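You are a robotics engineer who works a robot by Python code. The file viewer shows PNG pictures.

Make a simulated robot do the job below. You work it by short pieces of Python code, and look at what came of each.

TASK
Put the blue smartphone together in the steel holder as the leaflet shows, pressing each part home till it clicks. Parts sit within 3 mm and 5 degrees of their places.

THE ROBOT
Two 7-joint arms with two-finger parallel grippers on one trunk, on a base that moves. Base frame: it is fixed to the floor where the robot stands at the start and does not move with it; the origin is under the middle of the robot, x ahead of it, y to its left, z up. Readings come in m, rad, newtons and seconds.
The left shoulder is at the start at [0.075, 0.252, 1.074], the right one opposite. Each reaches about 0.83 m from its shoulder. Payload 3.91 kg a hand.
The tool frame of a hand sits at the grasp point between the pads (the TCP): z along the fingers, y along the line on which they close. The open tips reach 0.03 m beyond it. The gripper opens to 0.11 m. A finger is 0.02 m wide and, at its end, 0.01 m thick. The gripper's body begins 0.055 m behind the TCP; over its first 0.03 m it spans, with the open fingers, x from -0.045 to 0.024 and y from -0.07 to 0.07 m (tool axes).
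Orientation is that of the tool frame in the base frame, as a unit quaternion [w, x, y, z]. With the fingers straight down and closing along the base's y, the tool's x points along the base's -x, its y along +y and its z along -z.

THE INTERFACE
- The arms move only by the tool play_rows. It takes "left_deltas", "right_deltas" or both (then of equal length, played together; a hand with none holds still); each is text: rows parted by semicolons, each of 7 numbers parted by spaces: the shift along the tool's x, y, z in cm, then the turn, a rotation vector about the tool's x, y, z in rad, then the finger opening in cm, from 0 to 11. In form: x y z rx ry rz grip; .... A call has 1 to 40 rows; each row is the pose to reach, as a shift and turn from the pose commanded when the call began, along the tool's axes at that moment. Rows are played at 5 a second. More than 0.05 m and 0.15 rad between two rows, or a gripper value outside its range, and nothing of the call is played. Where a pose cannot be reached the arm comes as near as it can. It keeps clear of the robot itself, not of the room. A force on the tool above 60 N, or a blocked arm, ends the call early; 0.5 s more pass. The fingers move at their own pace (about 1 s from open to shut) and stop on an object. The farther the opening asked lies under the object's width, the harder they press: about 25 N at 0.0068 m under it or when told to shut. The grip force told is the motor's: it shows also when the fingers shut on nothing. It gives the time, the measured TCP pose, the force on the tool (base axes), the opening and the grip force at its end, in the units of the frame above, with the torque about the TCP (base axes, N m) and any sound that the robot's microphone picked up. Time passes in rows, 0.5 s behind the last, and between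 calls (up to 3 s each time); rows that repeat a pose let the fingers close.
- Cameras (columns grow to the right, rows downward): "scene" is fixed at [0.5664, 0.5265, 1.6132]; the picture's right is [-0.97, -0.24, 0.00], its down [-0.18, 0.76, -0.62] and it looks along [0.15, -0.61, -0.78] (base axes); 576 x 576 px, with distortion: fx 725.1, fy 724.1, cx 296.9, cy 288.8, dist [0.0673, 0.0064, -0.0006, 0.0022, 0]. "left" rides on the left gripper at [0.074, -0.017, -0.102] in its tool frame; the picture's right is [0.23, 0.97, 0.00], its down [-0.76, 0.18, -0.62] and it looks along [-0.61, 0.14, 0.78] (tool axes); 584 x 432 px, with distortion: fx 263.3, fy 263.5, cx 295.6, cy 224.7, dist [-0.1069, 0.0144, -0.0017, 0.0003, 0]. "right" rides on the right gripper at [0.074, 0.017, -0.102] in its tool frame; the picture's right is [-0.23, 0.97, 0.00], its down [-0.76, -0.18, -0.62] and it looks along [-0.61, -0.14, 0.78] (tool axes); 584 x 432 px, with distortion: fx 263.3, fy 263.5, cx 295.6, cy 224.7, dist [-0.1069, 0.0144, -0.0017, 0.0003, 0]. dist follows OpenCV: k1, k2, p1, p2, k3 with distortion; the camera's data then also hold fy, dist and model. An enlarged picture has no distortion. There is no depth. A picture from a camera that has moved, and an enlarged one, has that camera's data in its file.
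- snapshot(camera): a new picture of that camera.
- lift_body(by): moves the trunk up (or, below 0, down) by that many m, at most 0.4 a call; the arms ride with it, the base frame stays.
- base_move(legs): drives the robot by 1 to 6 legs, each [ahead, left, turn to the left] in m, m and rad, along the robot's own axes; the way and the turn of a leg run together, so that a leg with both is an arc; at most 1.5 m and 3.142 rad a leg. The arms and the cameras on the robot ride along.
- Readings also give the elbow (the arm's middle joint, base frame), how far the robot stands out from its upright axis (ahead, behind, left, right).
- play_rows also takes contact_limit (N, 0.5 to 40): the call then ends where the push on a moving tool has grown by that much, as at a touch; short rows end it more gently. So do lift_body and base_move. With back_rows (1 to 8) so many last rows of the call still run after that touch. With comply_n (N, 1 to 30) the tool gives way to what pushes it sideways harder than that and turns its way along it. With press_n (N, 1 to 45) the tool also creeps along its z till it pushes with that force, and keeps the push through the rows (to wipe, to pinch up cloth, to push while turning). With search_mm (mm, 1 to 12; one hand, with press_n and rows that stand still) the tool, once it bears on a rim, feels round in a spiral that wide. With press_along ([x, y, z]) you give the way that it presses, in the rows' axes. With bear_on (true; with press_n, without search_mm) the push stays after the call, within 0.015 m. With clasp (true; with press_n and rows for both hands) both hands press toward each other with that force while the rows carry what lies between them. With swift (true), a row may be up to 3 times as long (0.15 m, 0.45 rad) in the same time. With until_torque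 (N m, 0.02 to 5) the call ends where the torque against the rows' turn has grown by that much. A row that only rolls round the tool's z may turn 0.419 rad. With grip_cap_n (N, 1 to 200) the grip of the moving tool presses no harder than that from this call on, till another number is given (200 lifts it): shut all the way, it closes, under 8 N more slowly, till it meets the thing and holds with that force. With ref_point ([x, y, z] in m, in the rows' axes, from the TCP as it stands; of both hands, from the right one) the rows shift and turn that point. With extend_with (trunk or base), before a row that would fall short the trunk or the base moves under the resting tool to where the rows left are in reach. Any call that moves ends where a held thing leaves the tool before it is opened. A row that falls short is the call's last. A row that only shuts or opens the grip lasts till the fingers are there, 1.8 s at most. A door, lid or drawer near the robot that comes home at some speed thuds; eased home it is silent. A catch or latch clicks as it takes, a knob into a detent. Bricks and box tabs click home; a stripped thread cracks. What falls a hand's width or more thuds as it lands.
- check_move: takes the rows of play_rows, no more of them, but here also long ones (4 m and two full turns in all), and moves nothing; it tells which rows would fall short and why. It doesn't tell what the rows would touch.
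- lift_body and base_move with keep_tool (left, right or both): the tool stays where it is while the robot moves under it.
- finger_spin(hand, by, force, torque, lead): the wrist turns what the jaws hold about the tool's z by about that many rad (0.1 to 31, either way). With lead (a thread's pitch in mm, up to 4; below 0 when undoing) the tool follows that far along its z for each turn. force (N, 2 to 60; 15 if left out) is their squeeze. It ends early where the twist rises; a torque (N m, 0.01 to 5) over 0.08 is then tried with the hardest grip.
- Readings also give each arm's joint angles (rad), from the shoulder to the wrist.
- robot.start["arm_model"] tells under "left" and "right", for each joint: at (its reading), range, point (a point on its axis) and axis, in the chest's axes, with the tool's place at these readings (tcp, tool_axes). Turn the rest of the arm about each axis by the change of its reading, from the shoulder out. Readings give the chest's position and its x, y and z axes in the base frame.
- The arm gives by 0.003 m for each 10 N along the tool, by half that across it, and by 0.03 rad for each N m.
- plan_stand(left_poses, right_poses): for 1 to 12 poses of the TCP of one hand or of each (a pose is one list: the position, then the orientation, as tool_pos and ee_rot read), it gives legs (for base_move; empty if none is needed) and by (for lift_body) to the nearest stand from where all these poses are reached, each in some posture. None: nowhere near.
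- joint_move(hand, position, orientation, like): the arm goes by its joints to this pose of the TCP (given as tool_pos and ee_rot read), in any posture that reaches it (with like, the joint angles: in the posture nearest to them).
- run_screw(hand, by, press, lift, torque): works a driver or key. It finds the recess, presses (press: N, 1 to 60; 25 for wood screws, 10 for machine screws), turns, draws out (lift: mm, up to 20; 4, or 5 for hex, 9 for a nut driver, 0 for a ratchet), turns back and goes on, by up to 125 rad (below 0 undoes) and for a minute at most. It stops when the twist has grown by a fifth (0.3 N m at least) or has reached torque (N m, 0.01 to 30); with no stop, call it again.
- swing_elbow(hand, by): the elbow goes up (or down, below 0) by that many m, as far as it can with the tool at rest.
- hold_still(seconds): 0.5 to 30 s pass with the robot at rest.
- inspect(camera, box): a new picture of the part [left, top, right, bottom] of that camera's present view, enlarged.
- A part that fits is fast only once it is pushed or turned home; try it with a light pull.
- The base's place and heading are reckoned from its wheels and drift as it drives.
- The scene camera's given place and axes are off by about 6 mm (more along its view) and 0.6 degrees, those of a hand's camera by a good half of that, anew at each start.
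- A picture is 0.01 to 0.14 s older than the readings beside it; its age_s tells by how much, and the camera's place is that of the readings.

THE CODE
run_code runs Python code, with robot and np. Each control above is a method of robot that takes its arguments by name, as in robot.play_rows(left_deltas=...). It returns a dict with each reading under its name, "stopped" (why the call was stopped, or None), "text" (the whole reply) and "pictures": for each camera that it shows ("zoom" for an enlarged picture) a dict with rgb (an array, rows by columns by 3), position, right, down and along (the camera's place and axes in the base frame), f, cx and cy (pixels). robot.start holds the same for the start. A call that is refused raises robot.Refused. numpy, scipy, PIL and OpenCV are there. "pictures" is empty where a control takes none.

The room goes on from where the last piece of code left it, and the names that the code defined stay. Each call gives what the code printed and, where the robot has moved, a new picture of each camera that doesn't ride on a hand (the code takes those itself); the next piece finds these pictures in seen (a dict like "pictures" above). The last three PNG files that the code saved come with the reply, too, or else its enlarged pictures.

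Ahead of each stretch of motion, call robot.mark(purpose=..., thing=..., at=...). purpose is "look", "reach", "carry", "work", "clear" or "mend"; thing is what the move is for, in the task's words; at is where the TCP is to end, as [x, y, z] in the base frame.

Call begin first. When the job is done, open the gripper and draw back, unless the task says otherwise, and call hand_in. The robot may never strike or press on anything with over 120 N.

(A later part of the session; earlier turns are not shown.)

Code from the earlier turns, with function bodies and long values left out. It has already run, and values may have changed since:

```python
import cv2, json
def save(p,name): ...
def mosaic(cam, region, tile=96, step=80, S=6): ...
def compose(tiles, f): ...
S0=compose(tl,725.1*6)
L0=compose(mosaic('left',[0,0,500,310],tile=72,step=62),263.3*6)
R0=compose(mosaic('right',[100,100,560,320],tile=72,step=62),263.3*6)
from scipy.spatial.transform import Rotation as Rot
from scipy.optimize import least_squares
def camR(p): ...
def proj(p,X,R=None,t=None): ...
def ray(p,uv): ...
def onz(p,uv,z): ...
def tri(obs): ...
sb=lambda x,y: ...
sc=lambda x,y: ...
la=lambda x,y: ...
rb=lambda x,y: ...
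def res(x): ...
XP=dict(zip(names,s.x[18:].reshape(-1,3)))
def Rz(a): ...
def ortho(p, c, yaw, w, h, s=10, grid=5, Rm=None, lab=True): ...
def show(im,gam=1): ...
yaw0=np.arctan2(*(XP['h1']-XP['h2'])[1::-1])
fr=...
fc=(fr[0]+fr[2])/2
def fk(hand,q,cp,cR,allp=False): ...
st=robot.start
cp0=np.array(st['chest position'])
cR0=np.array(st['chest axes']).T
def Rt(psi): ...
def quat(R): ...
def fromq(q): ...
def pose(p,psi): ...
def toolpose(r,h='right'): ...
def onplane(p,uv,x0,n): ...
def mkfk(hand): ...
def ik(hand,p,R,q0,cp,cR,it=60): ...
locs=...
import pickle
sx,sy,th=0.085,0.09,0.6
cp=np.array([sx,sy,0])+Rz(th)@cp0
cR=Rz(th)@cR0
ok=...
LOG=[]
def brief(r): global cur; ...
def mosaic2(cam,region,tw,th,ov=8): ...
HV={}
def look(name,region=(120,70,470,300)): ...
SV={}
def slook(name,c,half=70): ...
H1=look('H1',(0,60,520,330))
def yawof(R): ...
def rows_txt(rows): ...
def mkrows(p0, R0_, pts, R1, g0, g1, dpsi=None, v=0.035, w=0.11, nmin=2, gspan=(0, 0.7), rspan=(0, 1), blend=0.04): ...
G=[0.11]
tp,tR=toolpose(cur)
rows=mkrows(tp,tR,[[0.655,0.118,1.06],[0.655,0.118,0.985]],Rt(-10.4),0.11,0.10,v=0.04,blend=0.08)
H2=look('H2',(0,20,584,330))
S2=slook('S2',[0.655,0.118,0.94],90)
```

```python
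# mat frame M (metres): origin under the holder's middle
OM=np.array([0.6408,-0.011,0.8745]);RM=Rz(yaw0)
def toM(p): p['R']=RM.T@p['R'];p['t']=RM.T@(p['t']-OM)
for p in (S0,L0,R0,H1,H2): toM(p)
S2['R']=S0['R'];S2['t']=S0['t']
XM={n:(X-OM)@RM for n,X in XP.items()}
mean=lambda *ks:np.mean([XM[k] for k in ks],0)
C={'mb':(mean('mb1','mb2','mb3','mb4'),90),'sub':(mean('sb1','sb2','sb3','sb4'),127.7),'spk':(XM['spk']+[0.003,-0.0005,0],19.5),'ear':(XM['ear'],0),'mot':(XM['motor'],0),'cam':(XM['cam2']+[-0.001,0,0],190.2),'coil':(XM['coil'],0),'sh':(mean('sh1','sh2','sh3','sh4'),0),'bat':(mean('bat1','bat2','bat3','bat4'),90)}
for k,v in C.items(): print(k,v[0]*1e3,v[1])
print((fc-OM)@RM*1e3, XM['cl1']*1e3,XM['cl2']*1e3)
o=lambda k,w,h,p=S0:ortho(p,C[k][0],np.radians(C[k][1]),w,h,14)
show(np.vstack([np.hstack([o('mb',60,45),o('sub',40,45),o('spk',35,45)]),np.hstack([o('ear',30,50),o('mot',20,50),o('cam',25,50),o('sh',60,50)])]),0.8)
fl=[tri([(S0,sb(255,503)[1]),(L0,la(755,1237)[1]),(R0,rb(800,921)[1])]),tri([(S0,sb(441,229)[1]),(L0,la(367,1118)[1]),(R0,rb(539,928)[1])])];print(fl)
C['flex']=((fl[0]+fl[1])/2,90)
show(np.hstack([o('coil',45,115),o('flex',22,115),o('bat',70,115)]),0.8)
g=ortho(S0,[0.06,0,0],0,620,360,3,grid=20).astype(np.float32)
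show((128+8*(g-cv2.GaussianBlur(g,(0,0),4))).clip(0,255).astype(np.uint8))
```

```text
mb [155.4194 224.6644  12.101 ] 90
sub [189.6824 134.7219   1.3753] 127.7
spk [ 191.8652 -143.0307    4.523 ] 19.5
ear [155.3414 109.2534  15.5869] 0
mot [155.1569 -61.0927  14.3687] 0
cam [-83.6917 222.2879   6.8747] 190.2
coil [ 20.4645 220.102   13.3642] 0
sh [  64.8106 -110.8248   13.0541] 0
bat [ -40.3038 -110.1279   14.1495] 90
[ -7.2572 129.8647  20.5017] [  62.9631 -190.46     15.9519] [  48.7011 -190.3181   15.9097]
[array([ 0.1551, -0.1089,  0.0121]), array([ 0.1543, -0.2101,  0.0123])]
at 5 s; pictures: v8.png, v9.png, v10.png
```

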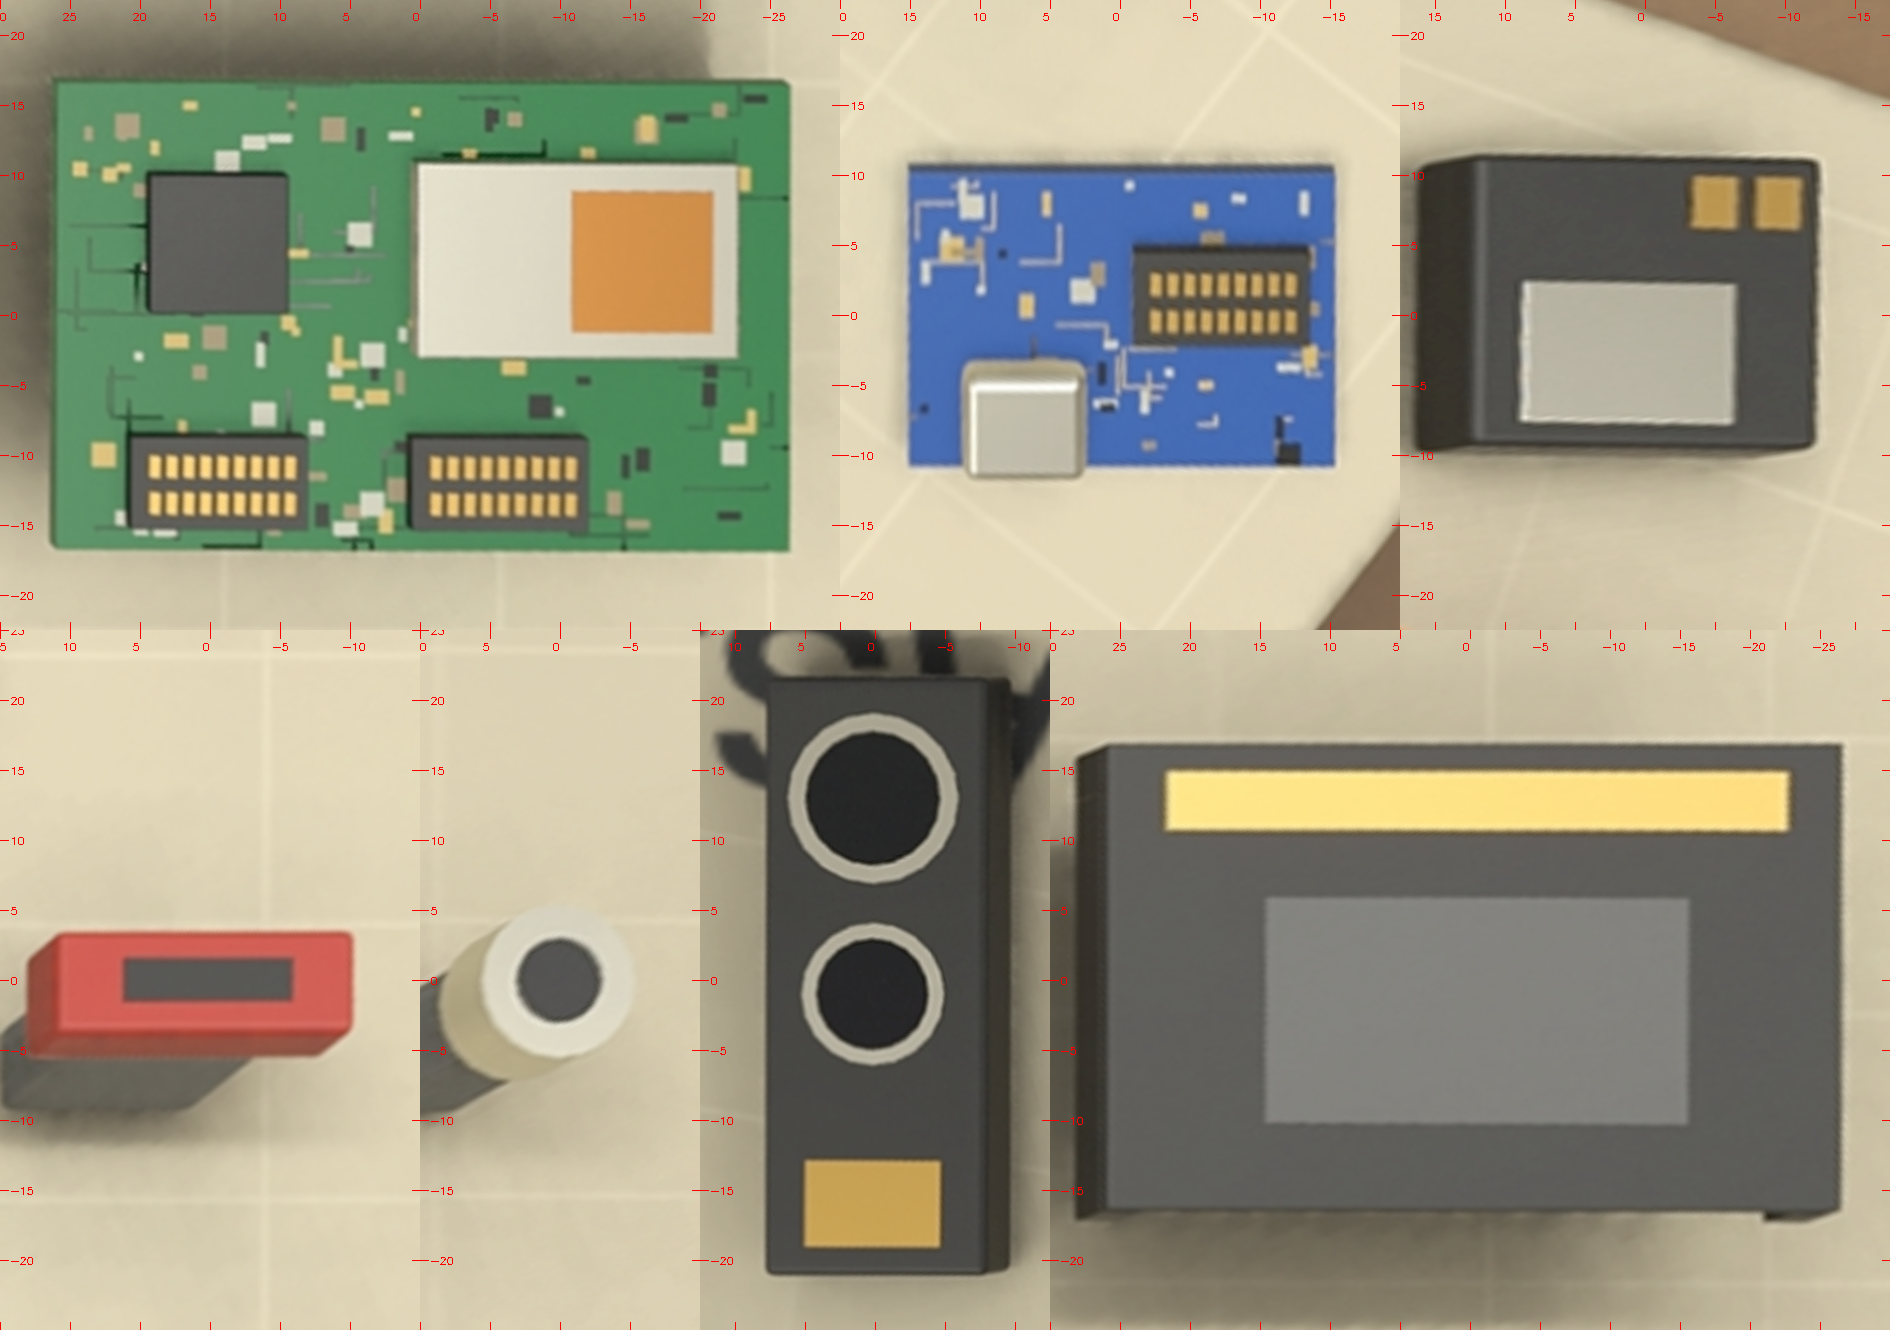

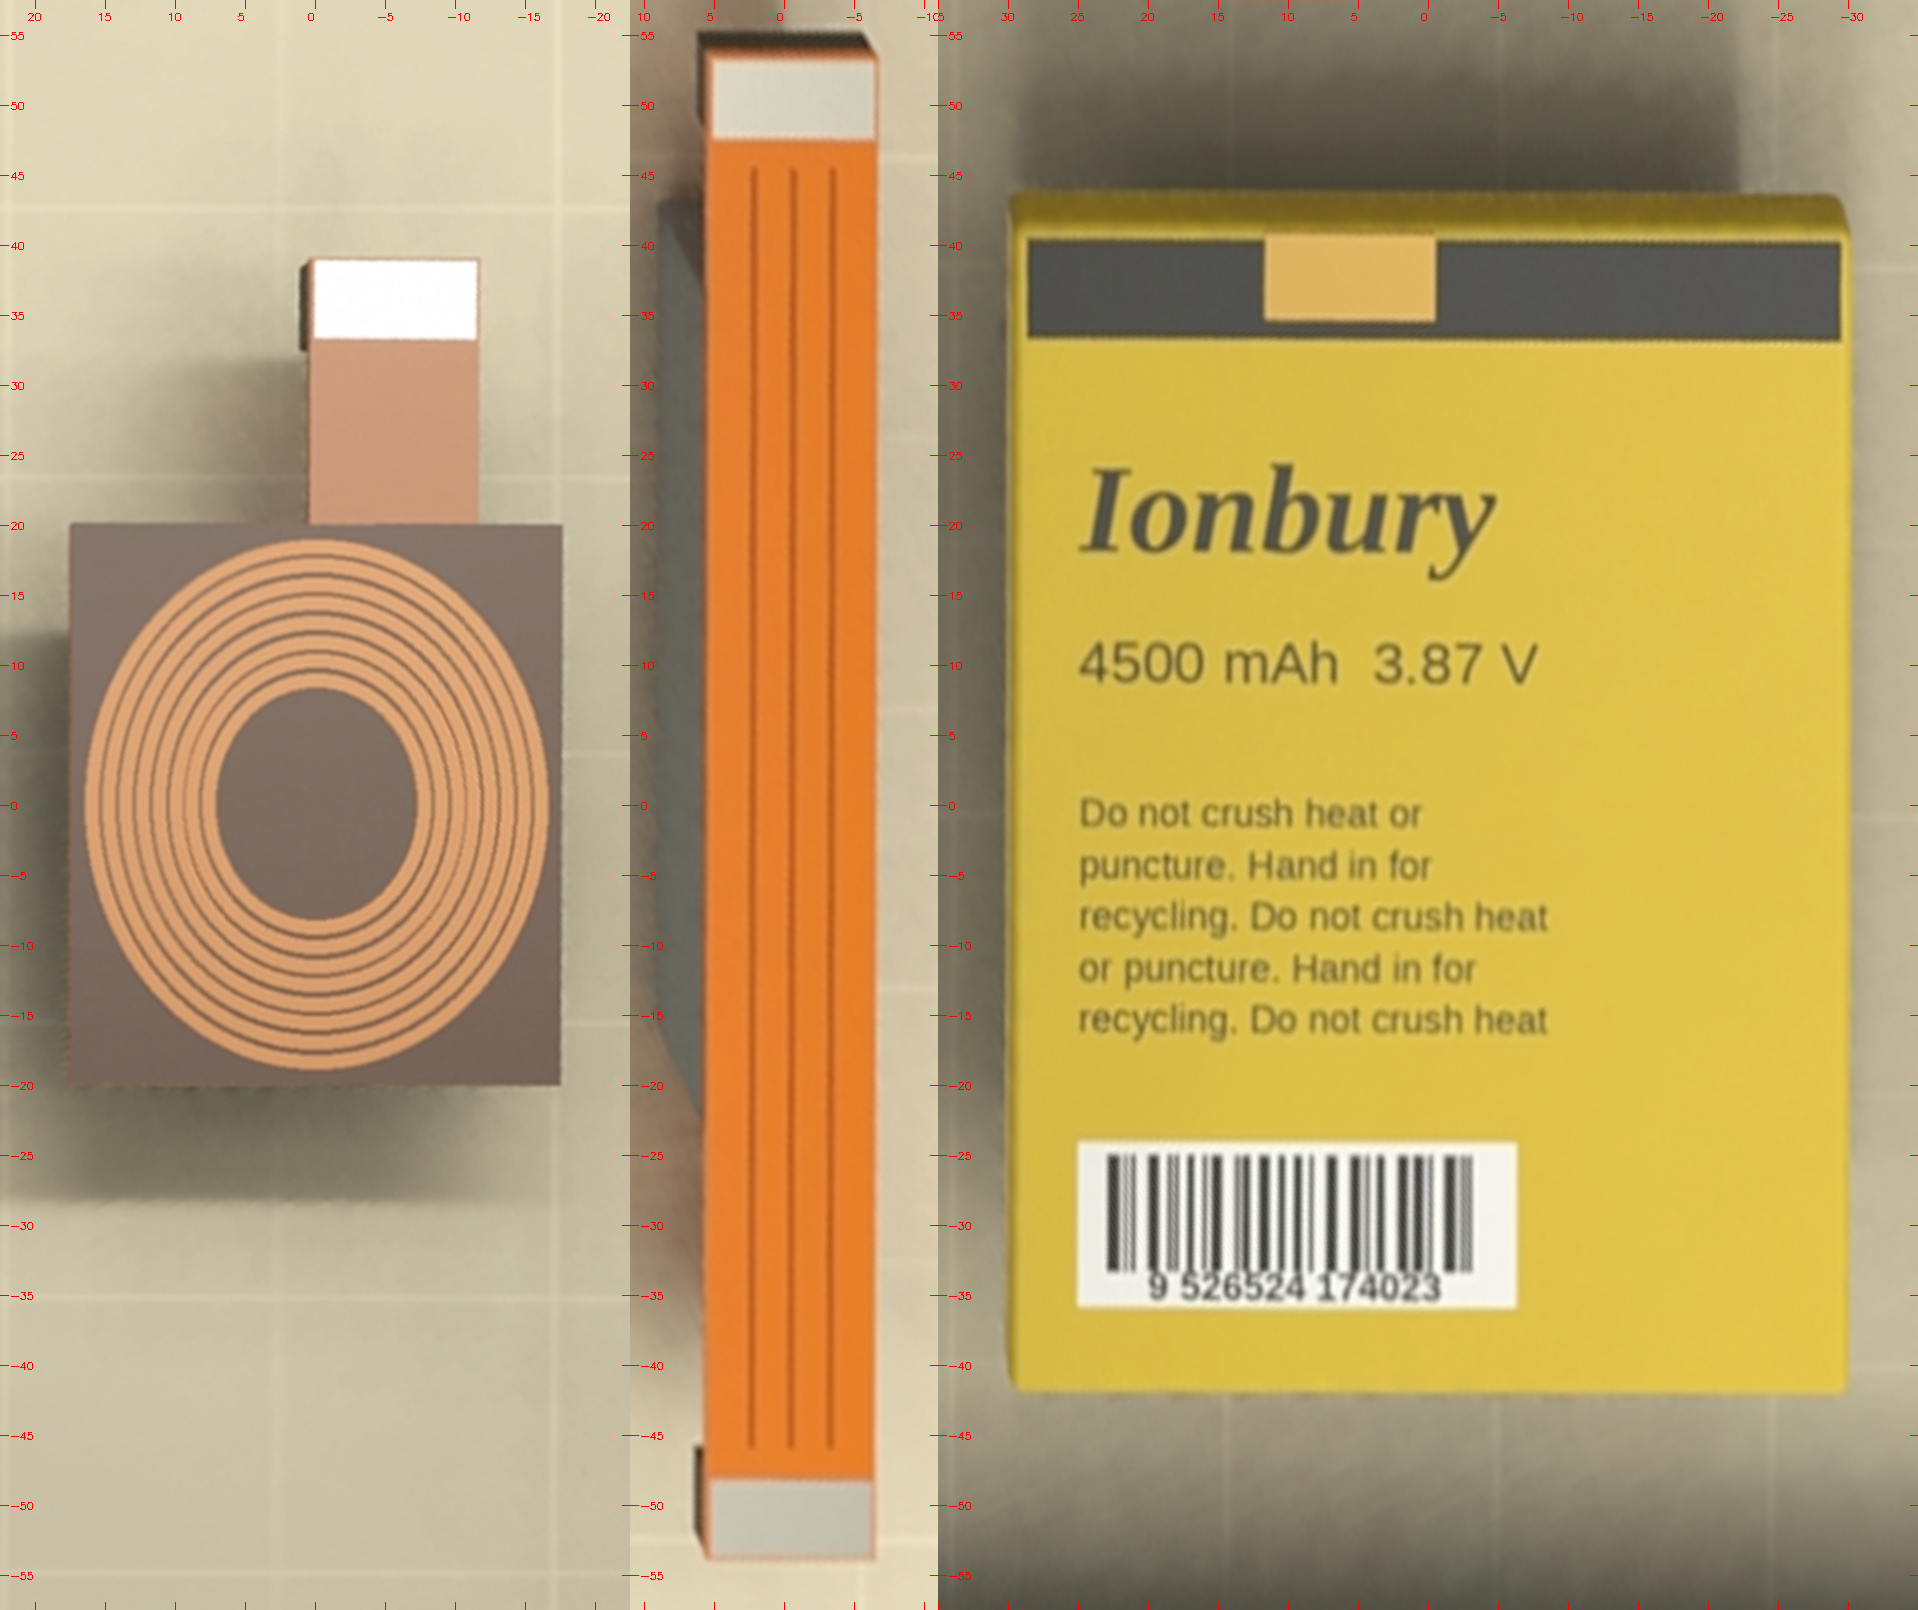

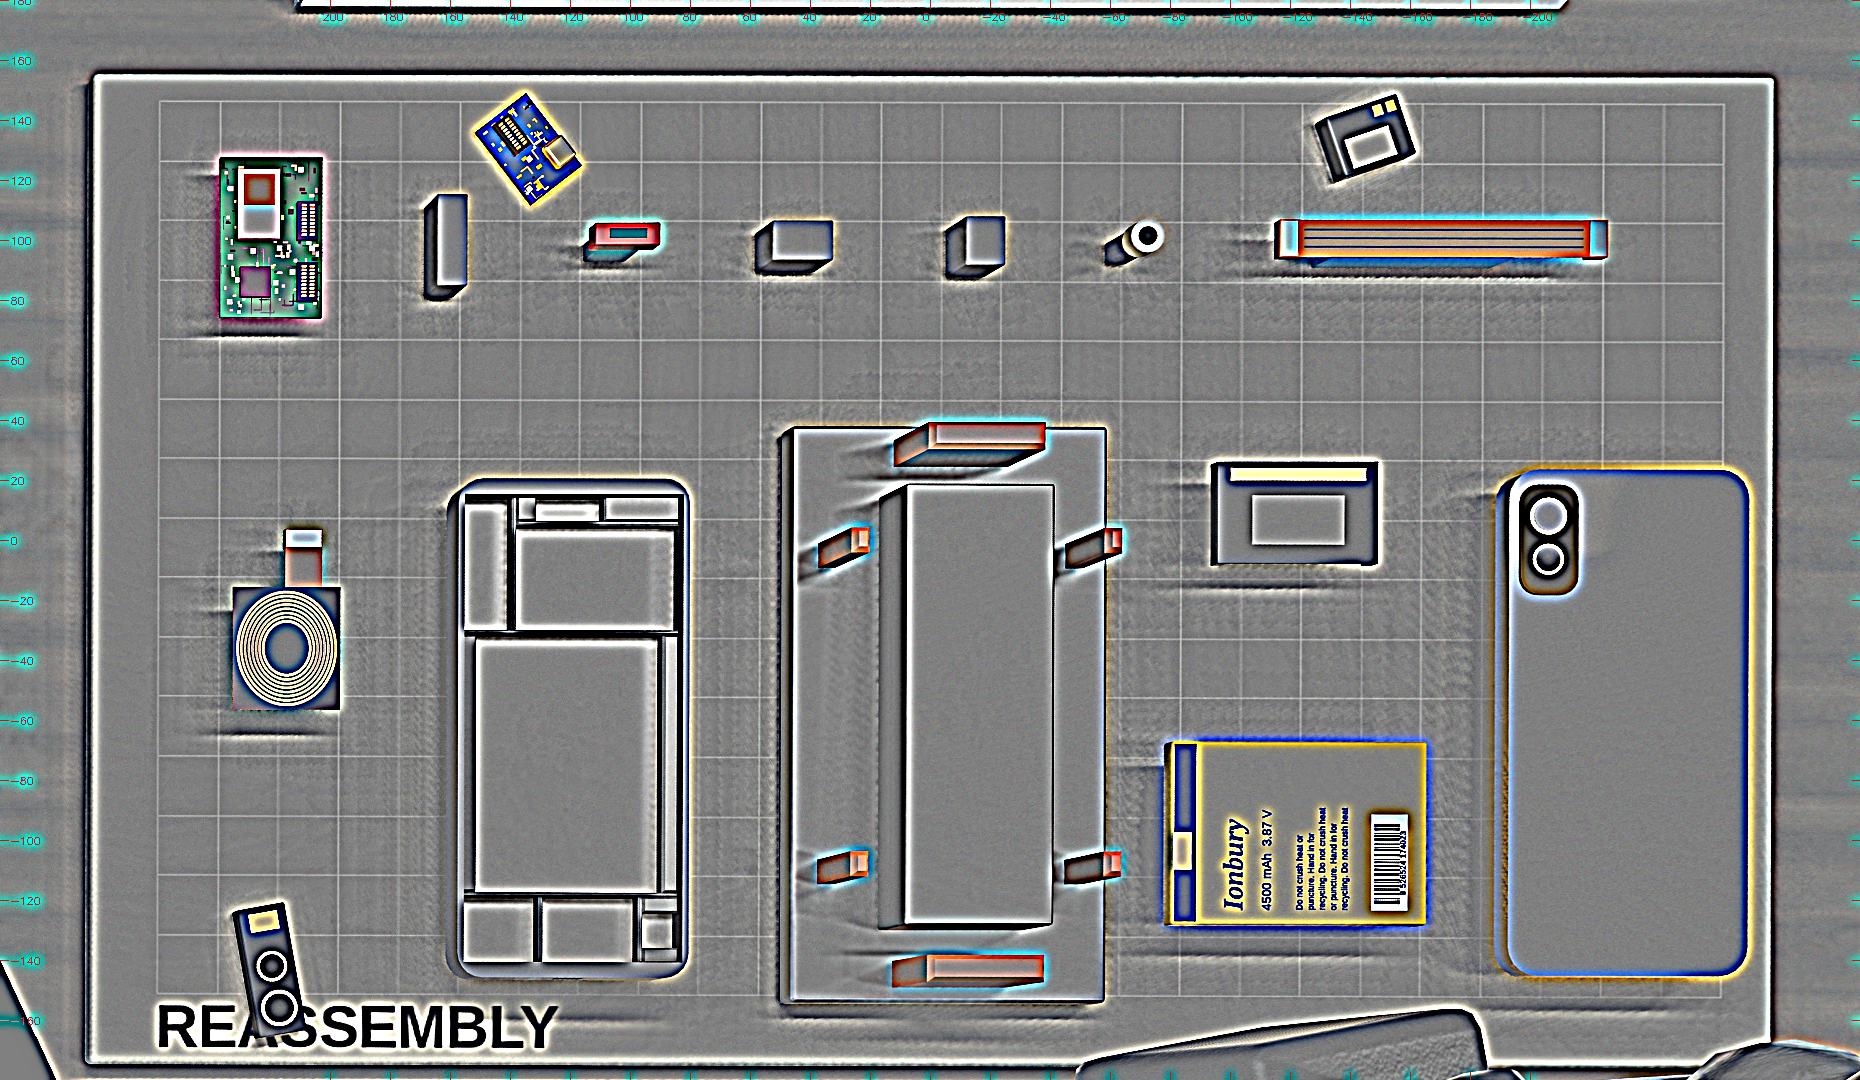

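```python
open('vis.py','w').write('''
import numpy as np, cv2, re
from scipy.spatial.transform import Rotation as Rot
from scipy.ndimage import gaussian_filter1d
class Model:
    def __init__(s,name,**par): s.name=name;s.par=dict(par);s.par0=dict(par);s.S=[];s.occ=None;s.sig={}
    def lin(s,e):
        keys=list(s.par)
        if not isinstance(e,str): return np.r_[np.zeros(len(keys)),float(e)]
        z={k:0. for k in keys};c=eval(e,{},z)
        return np.array([eval(e,{},{**z,k:1.})-c if k in e else 0. for k in keys]+[c])
    def P(s,p): return np.array([s.lin(e) for e in p])
    def v(s): return np.r_[list(s.par.values()),1.]
    def seg(s,p0,p1,face=None,step=1.5,trim=0.8,kind=0,w=1.,tag=''):
        A,B=s.P(p0),s.P(p1);d=(B-A)@s.v();L=np.linalg.norm(d)
        n=max(1,int((L-2*trim)/step))
        for i in range(n):
            u=(trim+(i+.5)*(L-2*trim)/n)/L
            s.S.append((A*(1-u)+B*u,d/L*min(step,(L-2*trim)/n)*0.5,np.zeros(3) if face is None else np.array(face,float),kind,w,tag))
    def sides(s,a0,a1,b0,b1):
        return {'t':((a1,b0),(a1,b1),(1,0,0)),'b':((a0,b0),(a0,b1),(-1,0,0)),'l':((a0,b1),(a1,b1),(0,1,0)),'r':((a0,b0),(a1,b0),(0,-1,0))}
    def rect(s,a0,a1,b0,b1,z,only='tblr',facing=0,tag='',**k):
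        for n,(p,q,f) in s.sides(a0,a1,b0,b1).items():
            if n in only: s.seg(p+(z,),q+(z,),face=np.array(f)*facing,tag=tag+n,**k)
    def box(s,a0,a1,b0,b1,z0,z1,tag='',**k):
        s.rect(a0,a1,b0,b1,z1,facing=-1,tag=tag+'top_',**k);s.rect(a0,a1,b0,b1,z0,facing=1,tag=tag+'bot_',**k)
    def circ(s,a,b,r,z,n=20,facing=0,w=1.,rb=None,tag='c'):
        C=s.P((a,b,z));R=s.lin(r);Rb=R if rb is None else s.lin(rb)
        for t in np.arange(n)*2*np.pi/n:
            A=C.copy();A[0]+=R*np.cos(t);A[1]+=Rb*np.sin(t)
            s.S.append((A,np.array([-np.sin(t),np.cos(t),0])*0.25,facing*np.array([np.cos(t),np.sin(t),0]),0,w,tag))
    def done(s,occ=None):
        s.A,s.T,s.F,s.K,s.W,s.tag=[np.array(x) for x in zip(*s.S)];s.occ=occ;return s
class Inst:
    def __init__(s,m,t,yaw=0,R=None):
        s.m=m;s.t=np.array(t,float);s.R=Rot.from_euler('z',yaw,degrees=True).as_matrix() if R is None else R.copy()
    def copy(s): return Inst(s.m,s.t,R=s.R)
    def X(s): return (s.m.A@s.m.v())@s.R.T+s.t
    def ang(s): return Rot.from_matrix(s.R).as_euler('xyz',degrees=True)
    def __repr__(s): return '%s t=%s ang=%s'%(s.m.name,s.t.round(2),s.ang().round(2))
def pj(p,X):
    c=(X-p['t']*1e3)@p['R']
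    return np.stack([p['f']*c[...,0]/c[...,2]+p['cx'],p['f']*c[...,1]/c[...,2]+p['cy']],-1),c
def hit(X,c,R,t,box):
    o=(X-t)@R;d=(c-X)@R;d=np.where(np.abs(d)<1e-9,1e-9,d);b=np.array(box,float).reshape(3,2)
    t0=(b[:,0]-o)/d;t1=(b[:,1]-o)/d
    lo=np.minimum(t0,t1).max(1);hi=np.maximum(t0,t1).min(1)
    return (hi>np.maximum(lo,0))&(lo<1)
def gripboxes(g):
    h=g*500;B=[(-46,25,-71,71,-88,-54),(-50,45,-62,62,-220,-88)]
    for a,b,z,x in ((-1,7,32,12),(-1,12,29,12),(-1,22,12,13),(-1,27,-35,17)):
        B+=[(-x,x,h+a,h+b,-60,z),(-x,x,-h-b,-h-a,-60,z)]
    return B
def measure(p,o,others,win,near=False):
    m=o.m;X=o.X();c=p['t']*1e3
    uv,cc=pj(p,X);H,W=p['rgb'].shape[:2]
    ok=(cc[:,2]>30)&(uv[:,0]>25)&(uv[:,1]>25)&(uv[:,0]<W-25)&(uv[:,1]<H-25)
    F=m.F@o.R.T;ok&=(np.abs(m.F).sum(1)==0)|((F*(c-X)).sum(1)>0)
    for q in others:
        if q is not o and q.m.occ is not None:
            for b in q.m.occ: ok&=~(hit(X,c,q.R,q.t,b)&(((X-q.t)@q.R)[:,2]<b[5]-0.3))
    for b in getattr(m,'selfocc',[]): ok&=~hit(X,c,o.R,o.t,b)
    if 'tool' in p:
        t,R=p['tool'](p) if callable(p['tool']) else p['tool']
        for b in gripboxes(p['gap']): ok&=~hit(X,c,R,t,b)
        if p['f']>3000: ok&=~hit(X,c,R,t,(20,112,-20,50,-150,-82))
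    idx=np.nonzero(ok)[0]
    if len(idx)==0: return idx,np.zeros((0,2)),np.zeros((0,2))
    uv=uv[idx];tv=pj(p,X[idx]+m.T[idx]@o.R.T)[0]-uv
    n=np.stack([-tv[:,1],tv[:,0]],1);n/=np.linalg.norm(n,axis=1)[:,None]
    s=np.arange(-win-9,win+9.01,0.5);u=np.linspace(-1,1,9)
    g=uv[:,None,None]+s[None,:,None,None]*n[:,None,None]+u[None,None,:,None]*tv[:,None,None]
    g=g.reshape(len(idx),-1,2).astype(np.float32)
    pr=cv2.remap(p['rgb'],g[...,0],g[...,1],cv2.INTER_LINEAR).astype(float).reshape(len(idx),len(s),9,3)
    valid=(pr.sum(3)>0).all((1,2));pr=pr.mean(2)
    e=np.linalg.norm(gaussian_filter1d(pr,1.8,axis=1,order=1),axis=2)*2
    rd=-gaussian_filter1d(pr.mean(2),4.5,axis=1,order=2,truncate=6)*4
    K=m.K[idx];sc=np.where(K[:,None]==1,rd/0.15,e/3.0)
    pk=np.zeros_like(sc,bool);pk[:,1:-1]=(sc[:,1:-1]>=sc[:,:-2])&(sc[:,1:-1]>sc[:,2:])
    pk&=(np.abs(s)<=win)[None]&(sc>1)
    j=np.argmax(np.where(pk,np.sqrt(np.abs(sc))*np.exp(-0.5*(s/(0.8*win))**2),-1),1);i=np.arange(len(idx));good=pk[i,j]&valid
    j=np.clip(j,1,len(s)-2);a,b,c_=sc[i,j-1],sc[i,j],sc[i,j+1]
    off=s[j]+0.5*np.clip(0.5*(a-c_)/np.where(a-2*b+c_==0,1,a-2*b+c_),-1,1)
    return idx[good],(uv+n*off[:,None])[good],n[good]
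def fit(scenes,fv=(),fo={},fs=(),wins=(12,6,3,2),prior=None,verbose=False):
    # scenes: (view, insts, occluders); fv free views; fo {inst: 6 sigmas}; fs free shapes
    ix={};N=0
    for p in fv: ix[id(p)]=N;N+=6
    for o in fo: ix[id(o)]=N;N+=6
    for m in fs: ix[id(m)]=N;N+=len(m.par)
    tot=np.zeros(N);sg=np.ones(N)
    for p in fv: sg[ix[id(p)]:ix[id(p)]+6]=p.get('sig',[20]*3+[0.05]*3)
    for o in fo: sg[ix[id(o)]:ix[id(o)]+6]=np.maximum(fo[o],1e-7)
    for m in fs:
        sg[ix[id(m)]:ix[id(m)]+len(m.par)]=[m.sig.get(k,0.7) for k in m.par];tot[ix[id(m)]:ix[id(m)]+len(m.par)]=[m.par[k]-m.par0[k] for k in m.par]
    for win in wins:
        ME=[(sc[0],o)+measure(sc[0],o,sc[2] if len(sc)>2 else sc[1],win) for sc in scenes for o in sc[1]]
        for it in range(7):
            Hs=np.diag(1/sg**2);b=-tot/sg**2;st=[]
            c0=max(0.5,win*0.5*0.7**it)
            for p,o,idx,uv,n in ME:
                if len(idx)==0: continue
                X=o.X()[idx];q,c=pj(p,X);r=((q-uv)*n).sum(1)
                gc=np.stack([n[:,0]/c[:,2],n[:,1]/c[:,2],-(n[:,0]*c[:,0]+n[:,1]*c[:,1])/c[:,2]**2],1)*p['f'];g=gc@p['R'].T
                Js=[];cols=[]
                if id(p) in ix: Js+=[-g,-np.cross(X-p['t']*1e3,g)];cols+=range(ix[id(p)],ix[id(p)]+6)
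                if id(o) in ix: Js+=[g,np.cross(X-o.t,g)];cols+=range(ix[id(o)],ix[id(o)]+6)
                if id(o.m) in ix: Js+=[np.einsum('ni,nik->nk',g@o.R,o.m.A[idx][:,:,:-1])];cols+=range(ix[id(o.m)],ix[id(o.m)]+len(o.m.par))
                st.append((p.get('name'),o.m.name,len(r),float(np.median(np.abs(r))),r,idx))
                if not Js: continue
                J=np.hstack(Js);w=o.m.W[idx]/(1+(r/c0)**2)/0.5**2
                Hs[np.ix_(cols,cols)]+=J.T@(J*w[:,None]);b[cols]-=J.T@(w*r)
            if N==0: break
            d=np.linalg.solve(Hs,b);tot+=d
            for p in fv: e=d[ix[id(p)]:];p['t']=p['t']+e[:3]/1e3;p['R']=Rot.from_rotvec(e[3:6]).as_matrix()@p['R']
            for o in fo: e=d[ix[id(o)]:];o.t=o.t+e[:3];o.R=Rot.from_rotvec(e[3:6]).as_matrix()@o.R
            for m in fs:
                for k,e in zip(list(m.par),d[ix[id(m)]:]): m.par[k]+=float(e)
    sd=np.sqrt(np.diag(np.linalg.inv(Hs))) if N else None
    for p in fv: p['sd']=sd[ix[id(p)]:][:6]
    for o in fo: o.sd=sd[ix[id(o)]:][:6]
    for m in fs: m.sd=dict(zip(m.par,sd[ix[id(m)]:]))
    if verbose:
        for nm in dict.fromkeys(s[0] for s in st): print(nm,' '.join('%s:%d/%.2f'%s[1:4] for s in st if s[0]==nm))
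    return st
''')
import sys;sys.path.insert(0,'.')
exec(open('vis.py').read())
def pnp(p,X,uv):
    def r(x): return (proj(p,X,Rot.from_rotvec(x[:3]).as_matrix()@p['R'],p['t']+x[3:])-uv).ravel()
    s=least_squares(r,np.zeros(6),x_scale=1e-3);p['R']=Rot.from_rotvec(s.x[:3]).as_matrix()@p['R'];p['t']=p['t']+s.x[3:];print(s.x,np.abs(s.fun).max())
XM['fr0'],XM['fr2']=(fr[0]-OM)@RM,(fr[2]-OM)@RM
d={'h2':(330,359),'h3':(497,314),'bat1':(168,630),'cl1':(257,795),'cl2':(226,771),'coil':(1317,467),'sh1':(406,799),'fr0':(750,168),'fr2':(1138,651)}
pnp(H2,np.array([XM[k] for k in d]),np.array(list(d.values()))/0.45)
d={'h2':(376,95),'h3':(463,141),'h1':(351,297),'h4':(425,329),'cl1':(56,143),'cl2':(51,121),'cam1':(776,267),'cam2':(770,286),'coil':(708,396),'motor':(292,357),'ear':(522,454),'sh1':(167,219)}
pnp(H1,np.array([XM[k] for k in d]),np.array(list(d.values()))/0.4)
fcM=(fc-OM)@RM
show(ortho(H2,fcM+[-0.06,0,-0.005],0,85,55,20),0.6);show(ortho(H2,fcM+[0.055,0,-0.005],0,85,70,20),0.6)
g=ortho(S0,[0.06,0,0],np.radians(-0.12),560,330,5,grid=0).astype(np.float32).mean(2);g=np.clip(g-cv2.GaussianBlur(g,(0,0),4),-4,4)
from scipy.signal import find_peaks
pa=np.median(g,1);pb=np.median(g,0)
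ga=(825-find_peaks(pa,height=0.4,distance=40)[0])/5+60;gb=(1400-find_peaks(pb,height=0.25,distance=40)[0])/5
print(ga,gb)
```

```text
[ 0.0001 -0.0144 -0.0065 -0.0027 -0.0042 -0.0028] 7.601870094987362
[ 0.0006 -0.0049 -0.0088  0.0006 -0.0022 -0.0016] 6.363566483355612
[ 214.   206.   186.   166.2  146.2  126.6  106.6   87.    67.    47.2   27.2    7.6  -32.4  -52.   -72.2  -91.8 -100.8] [ 278.2  257.4  237.2  217.4  197.2  176.8  167.6  157.   136.8  117.2   96.6   82.2   57.    45.    36.6   18.8    7.    -3.6  -23.2  -39.6  -57.4  -83.4
 -103.6 -123.6 -143.8 -163.6 -183.8 -193.2 -203.6 -223.8 -244.  -264.  -273.6]
at 5 s; pictures: v11.png, v12.png
```

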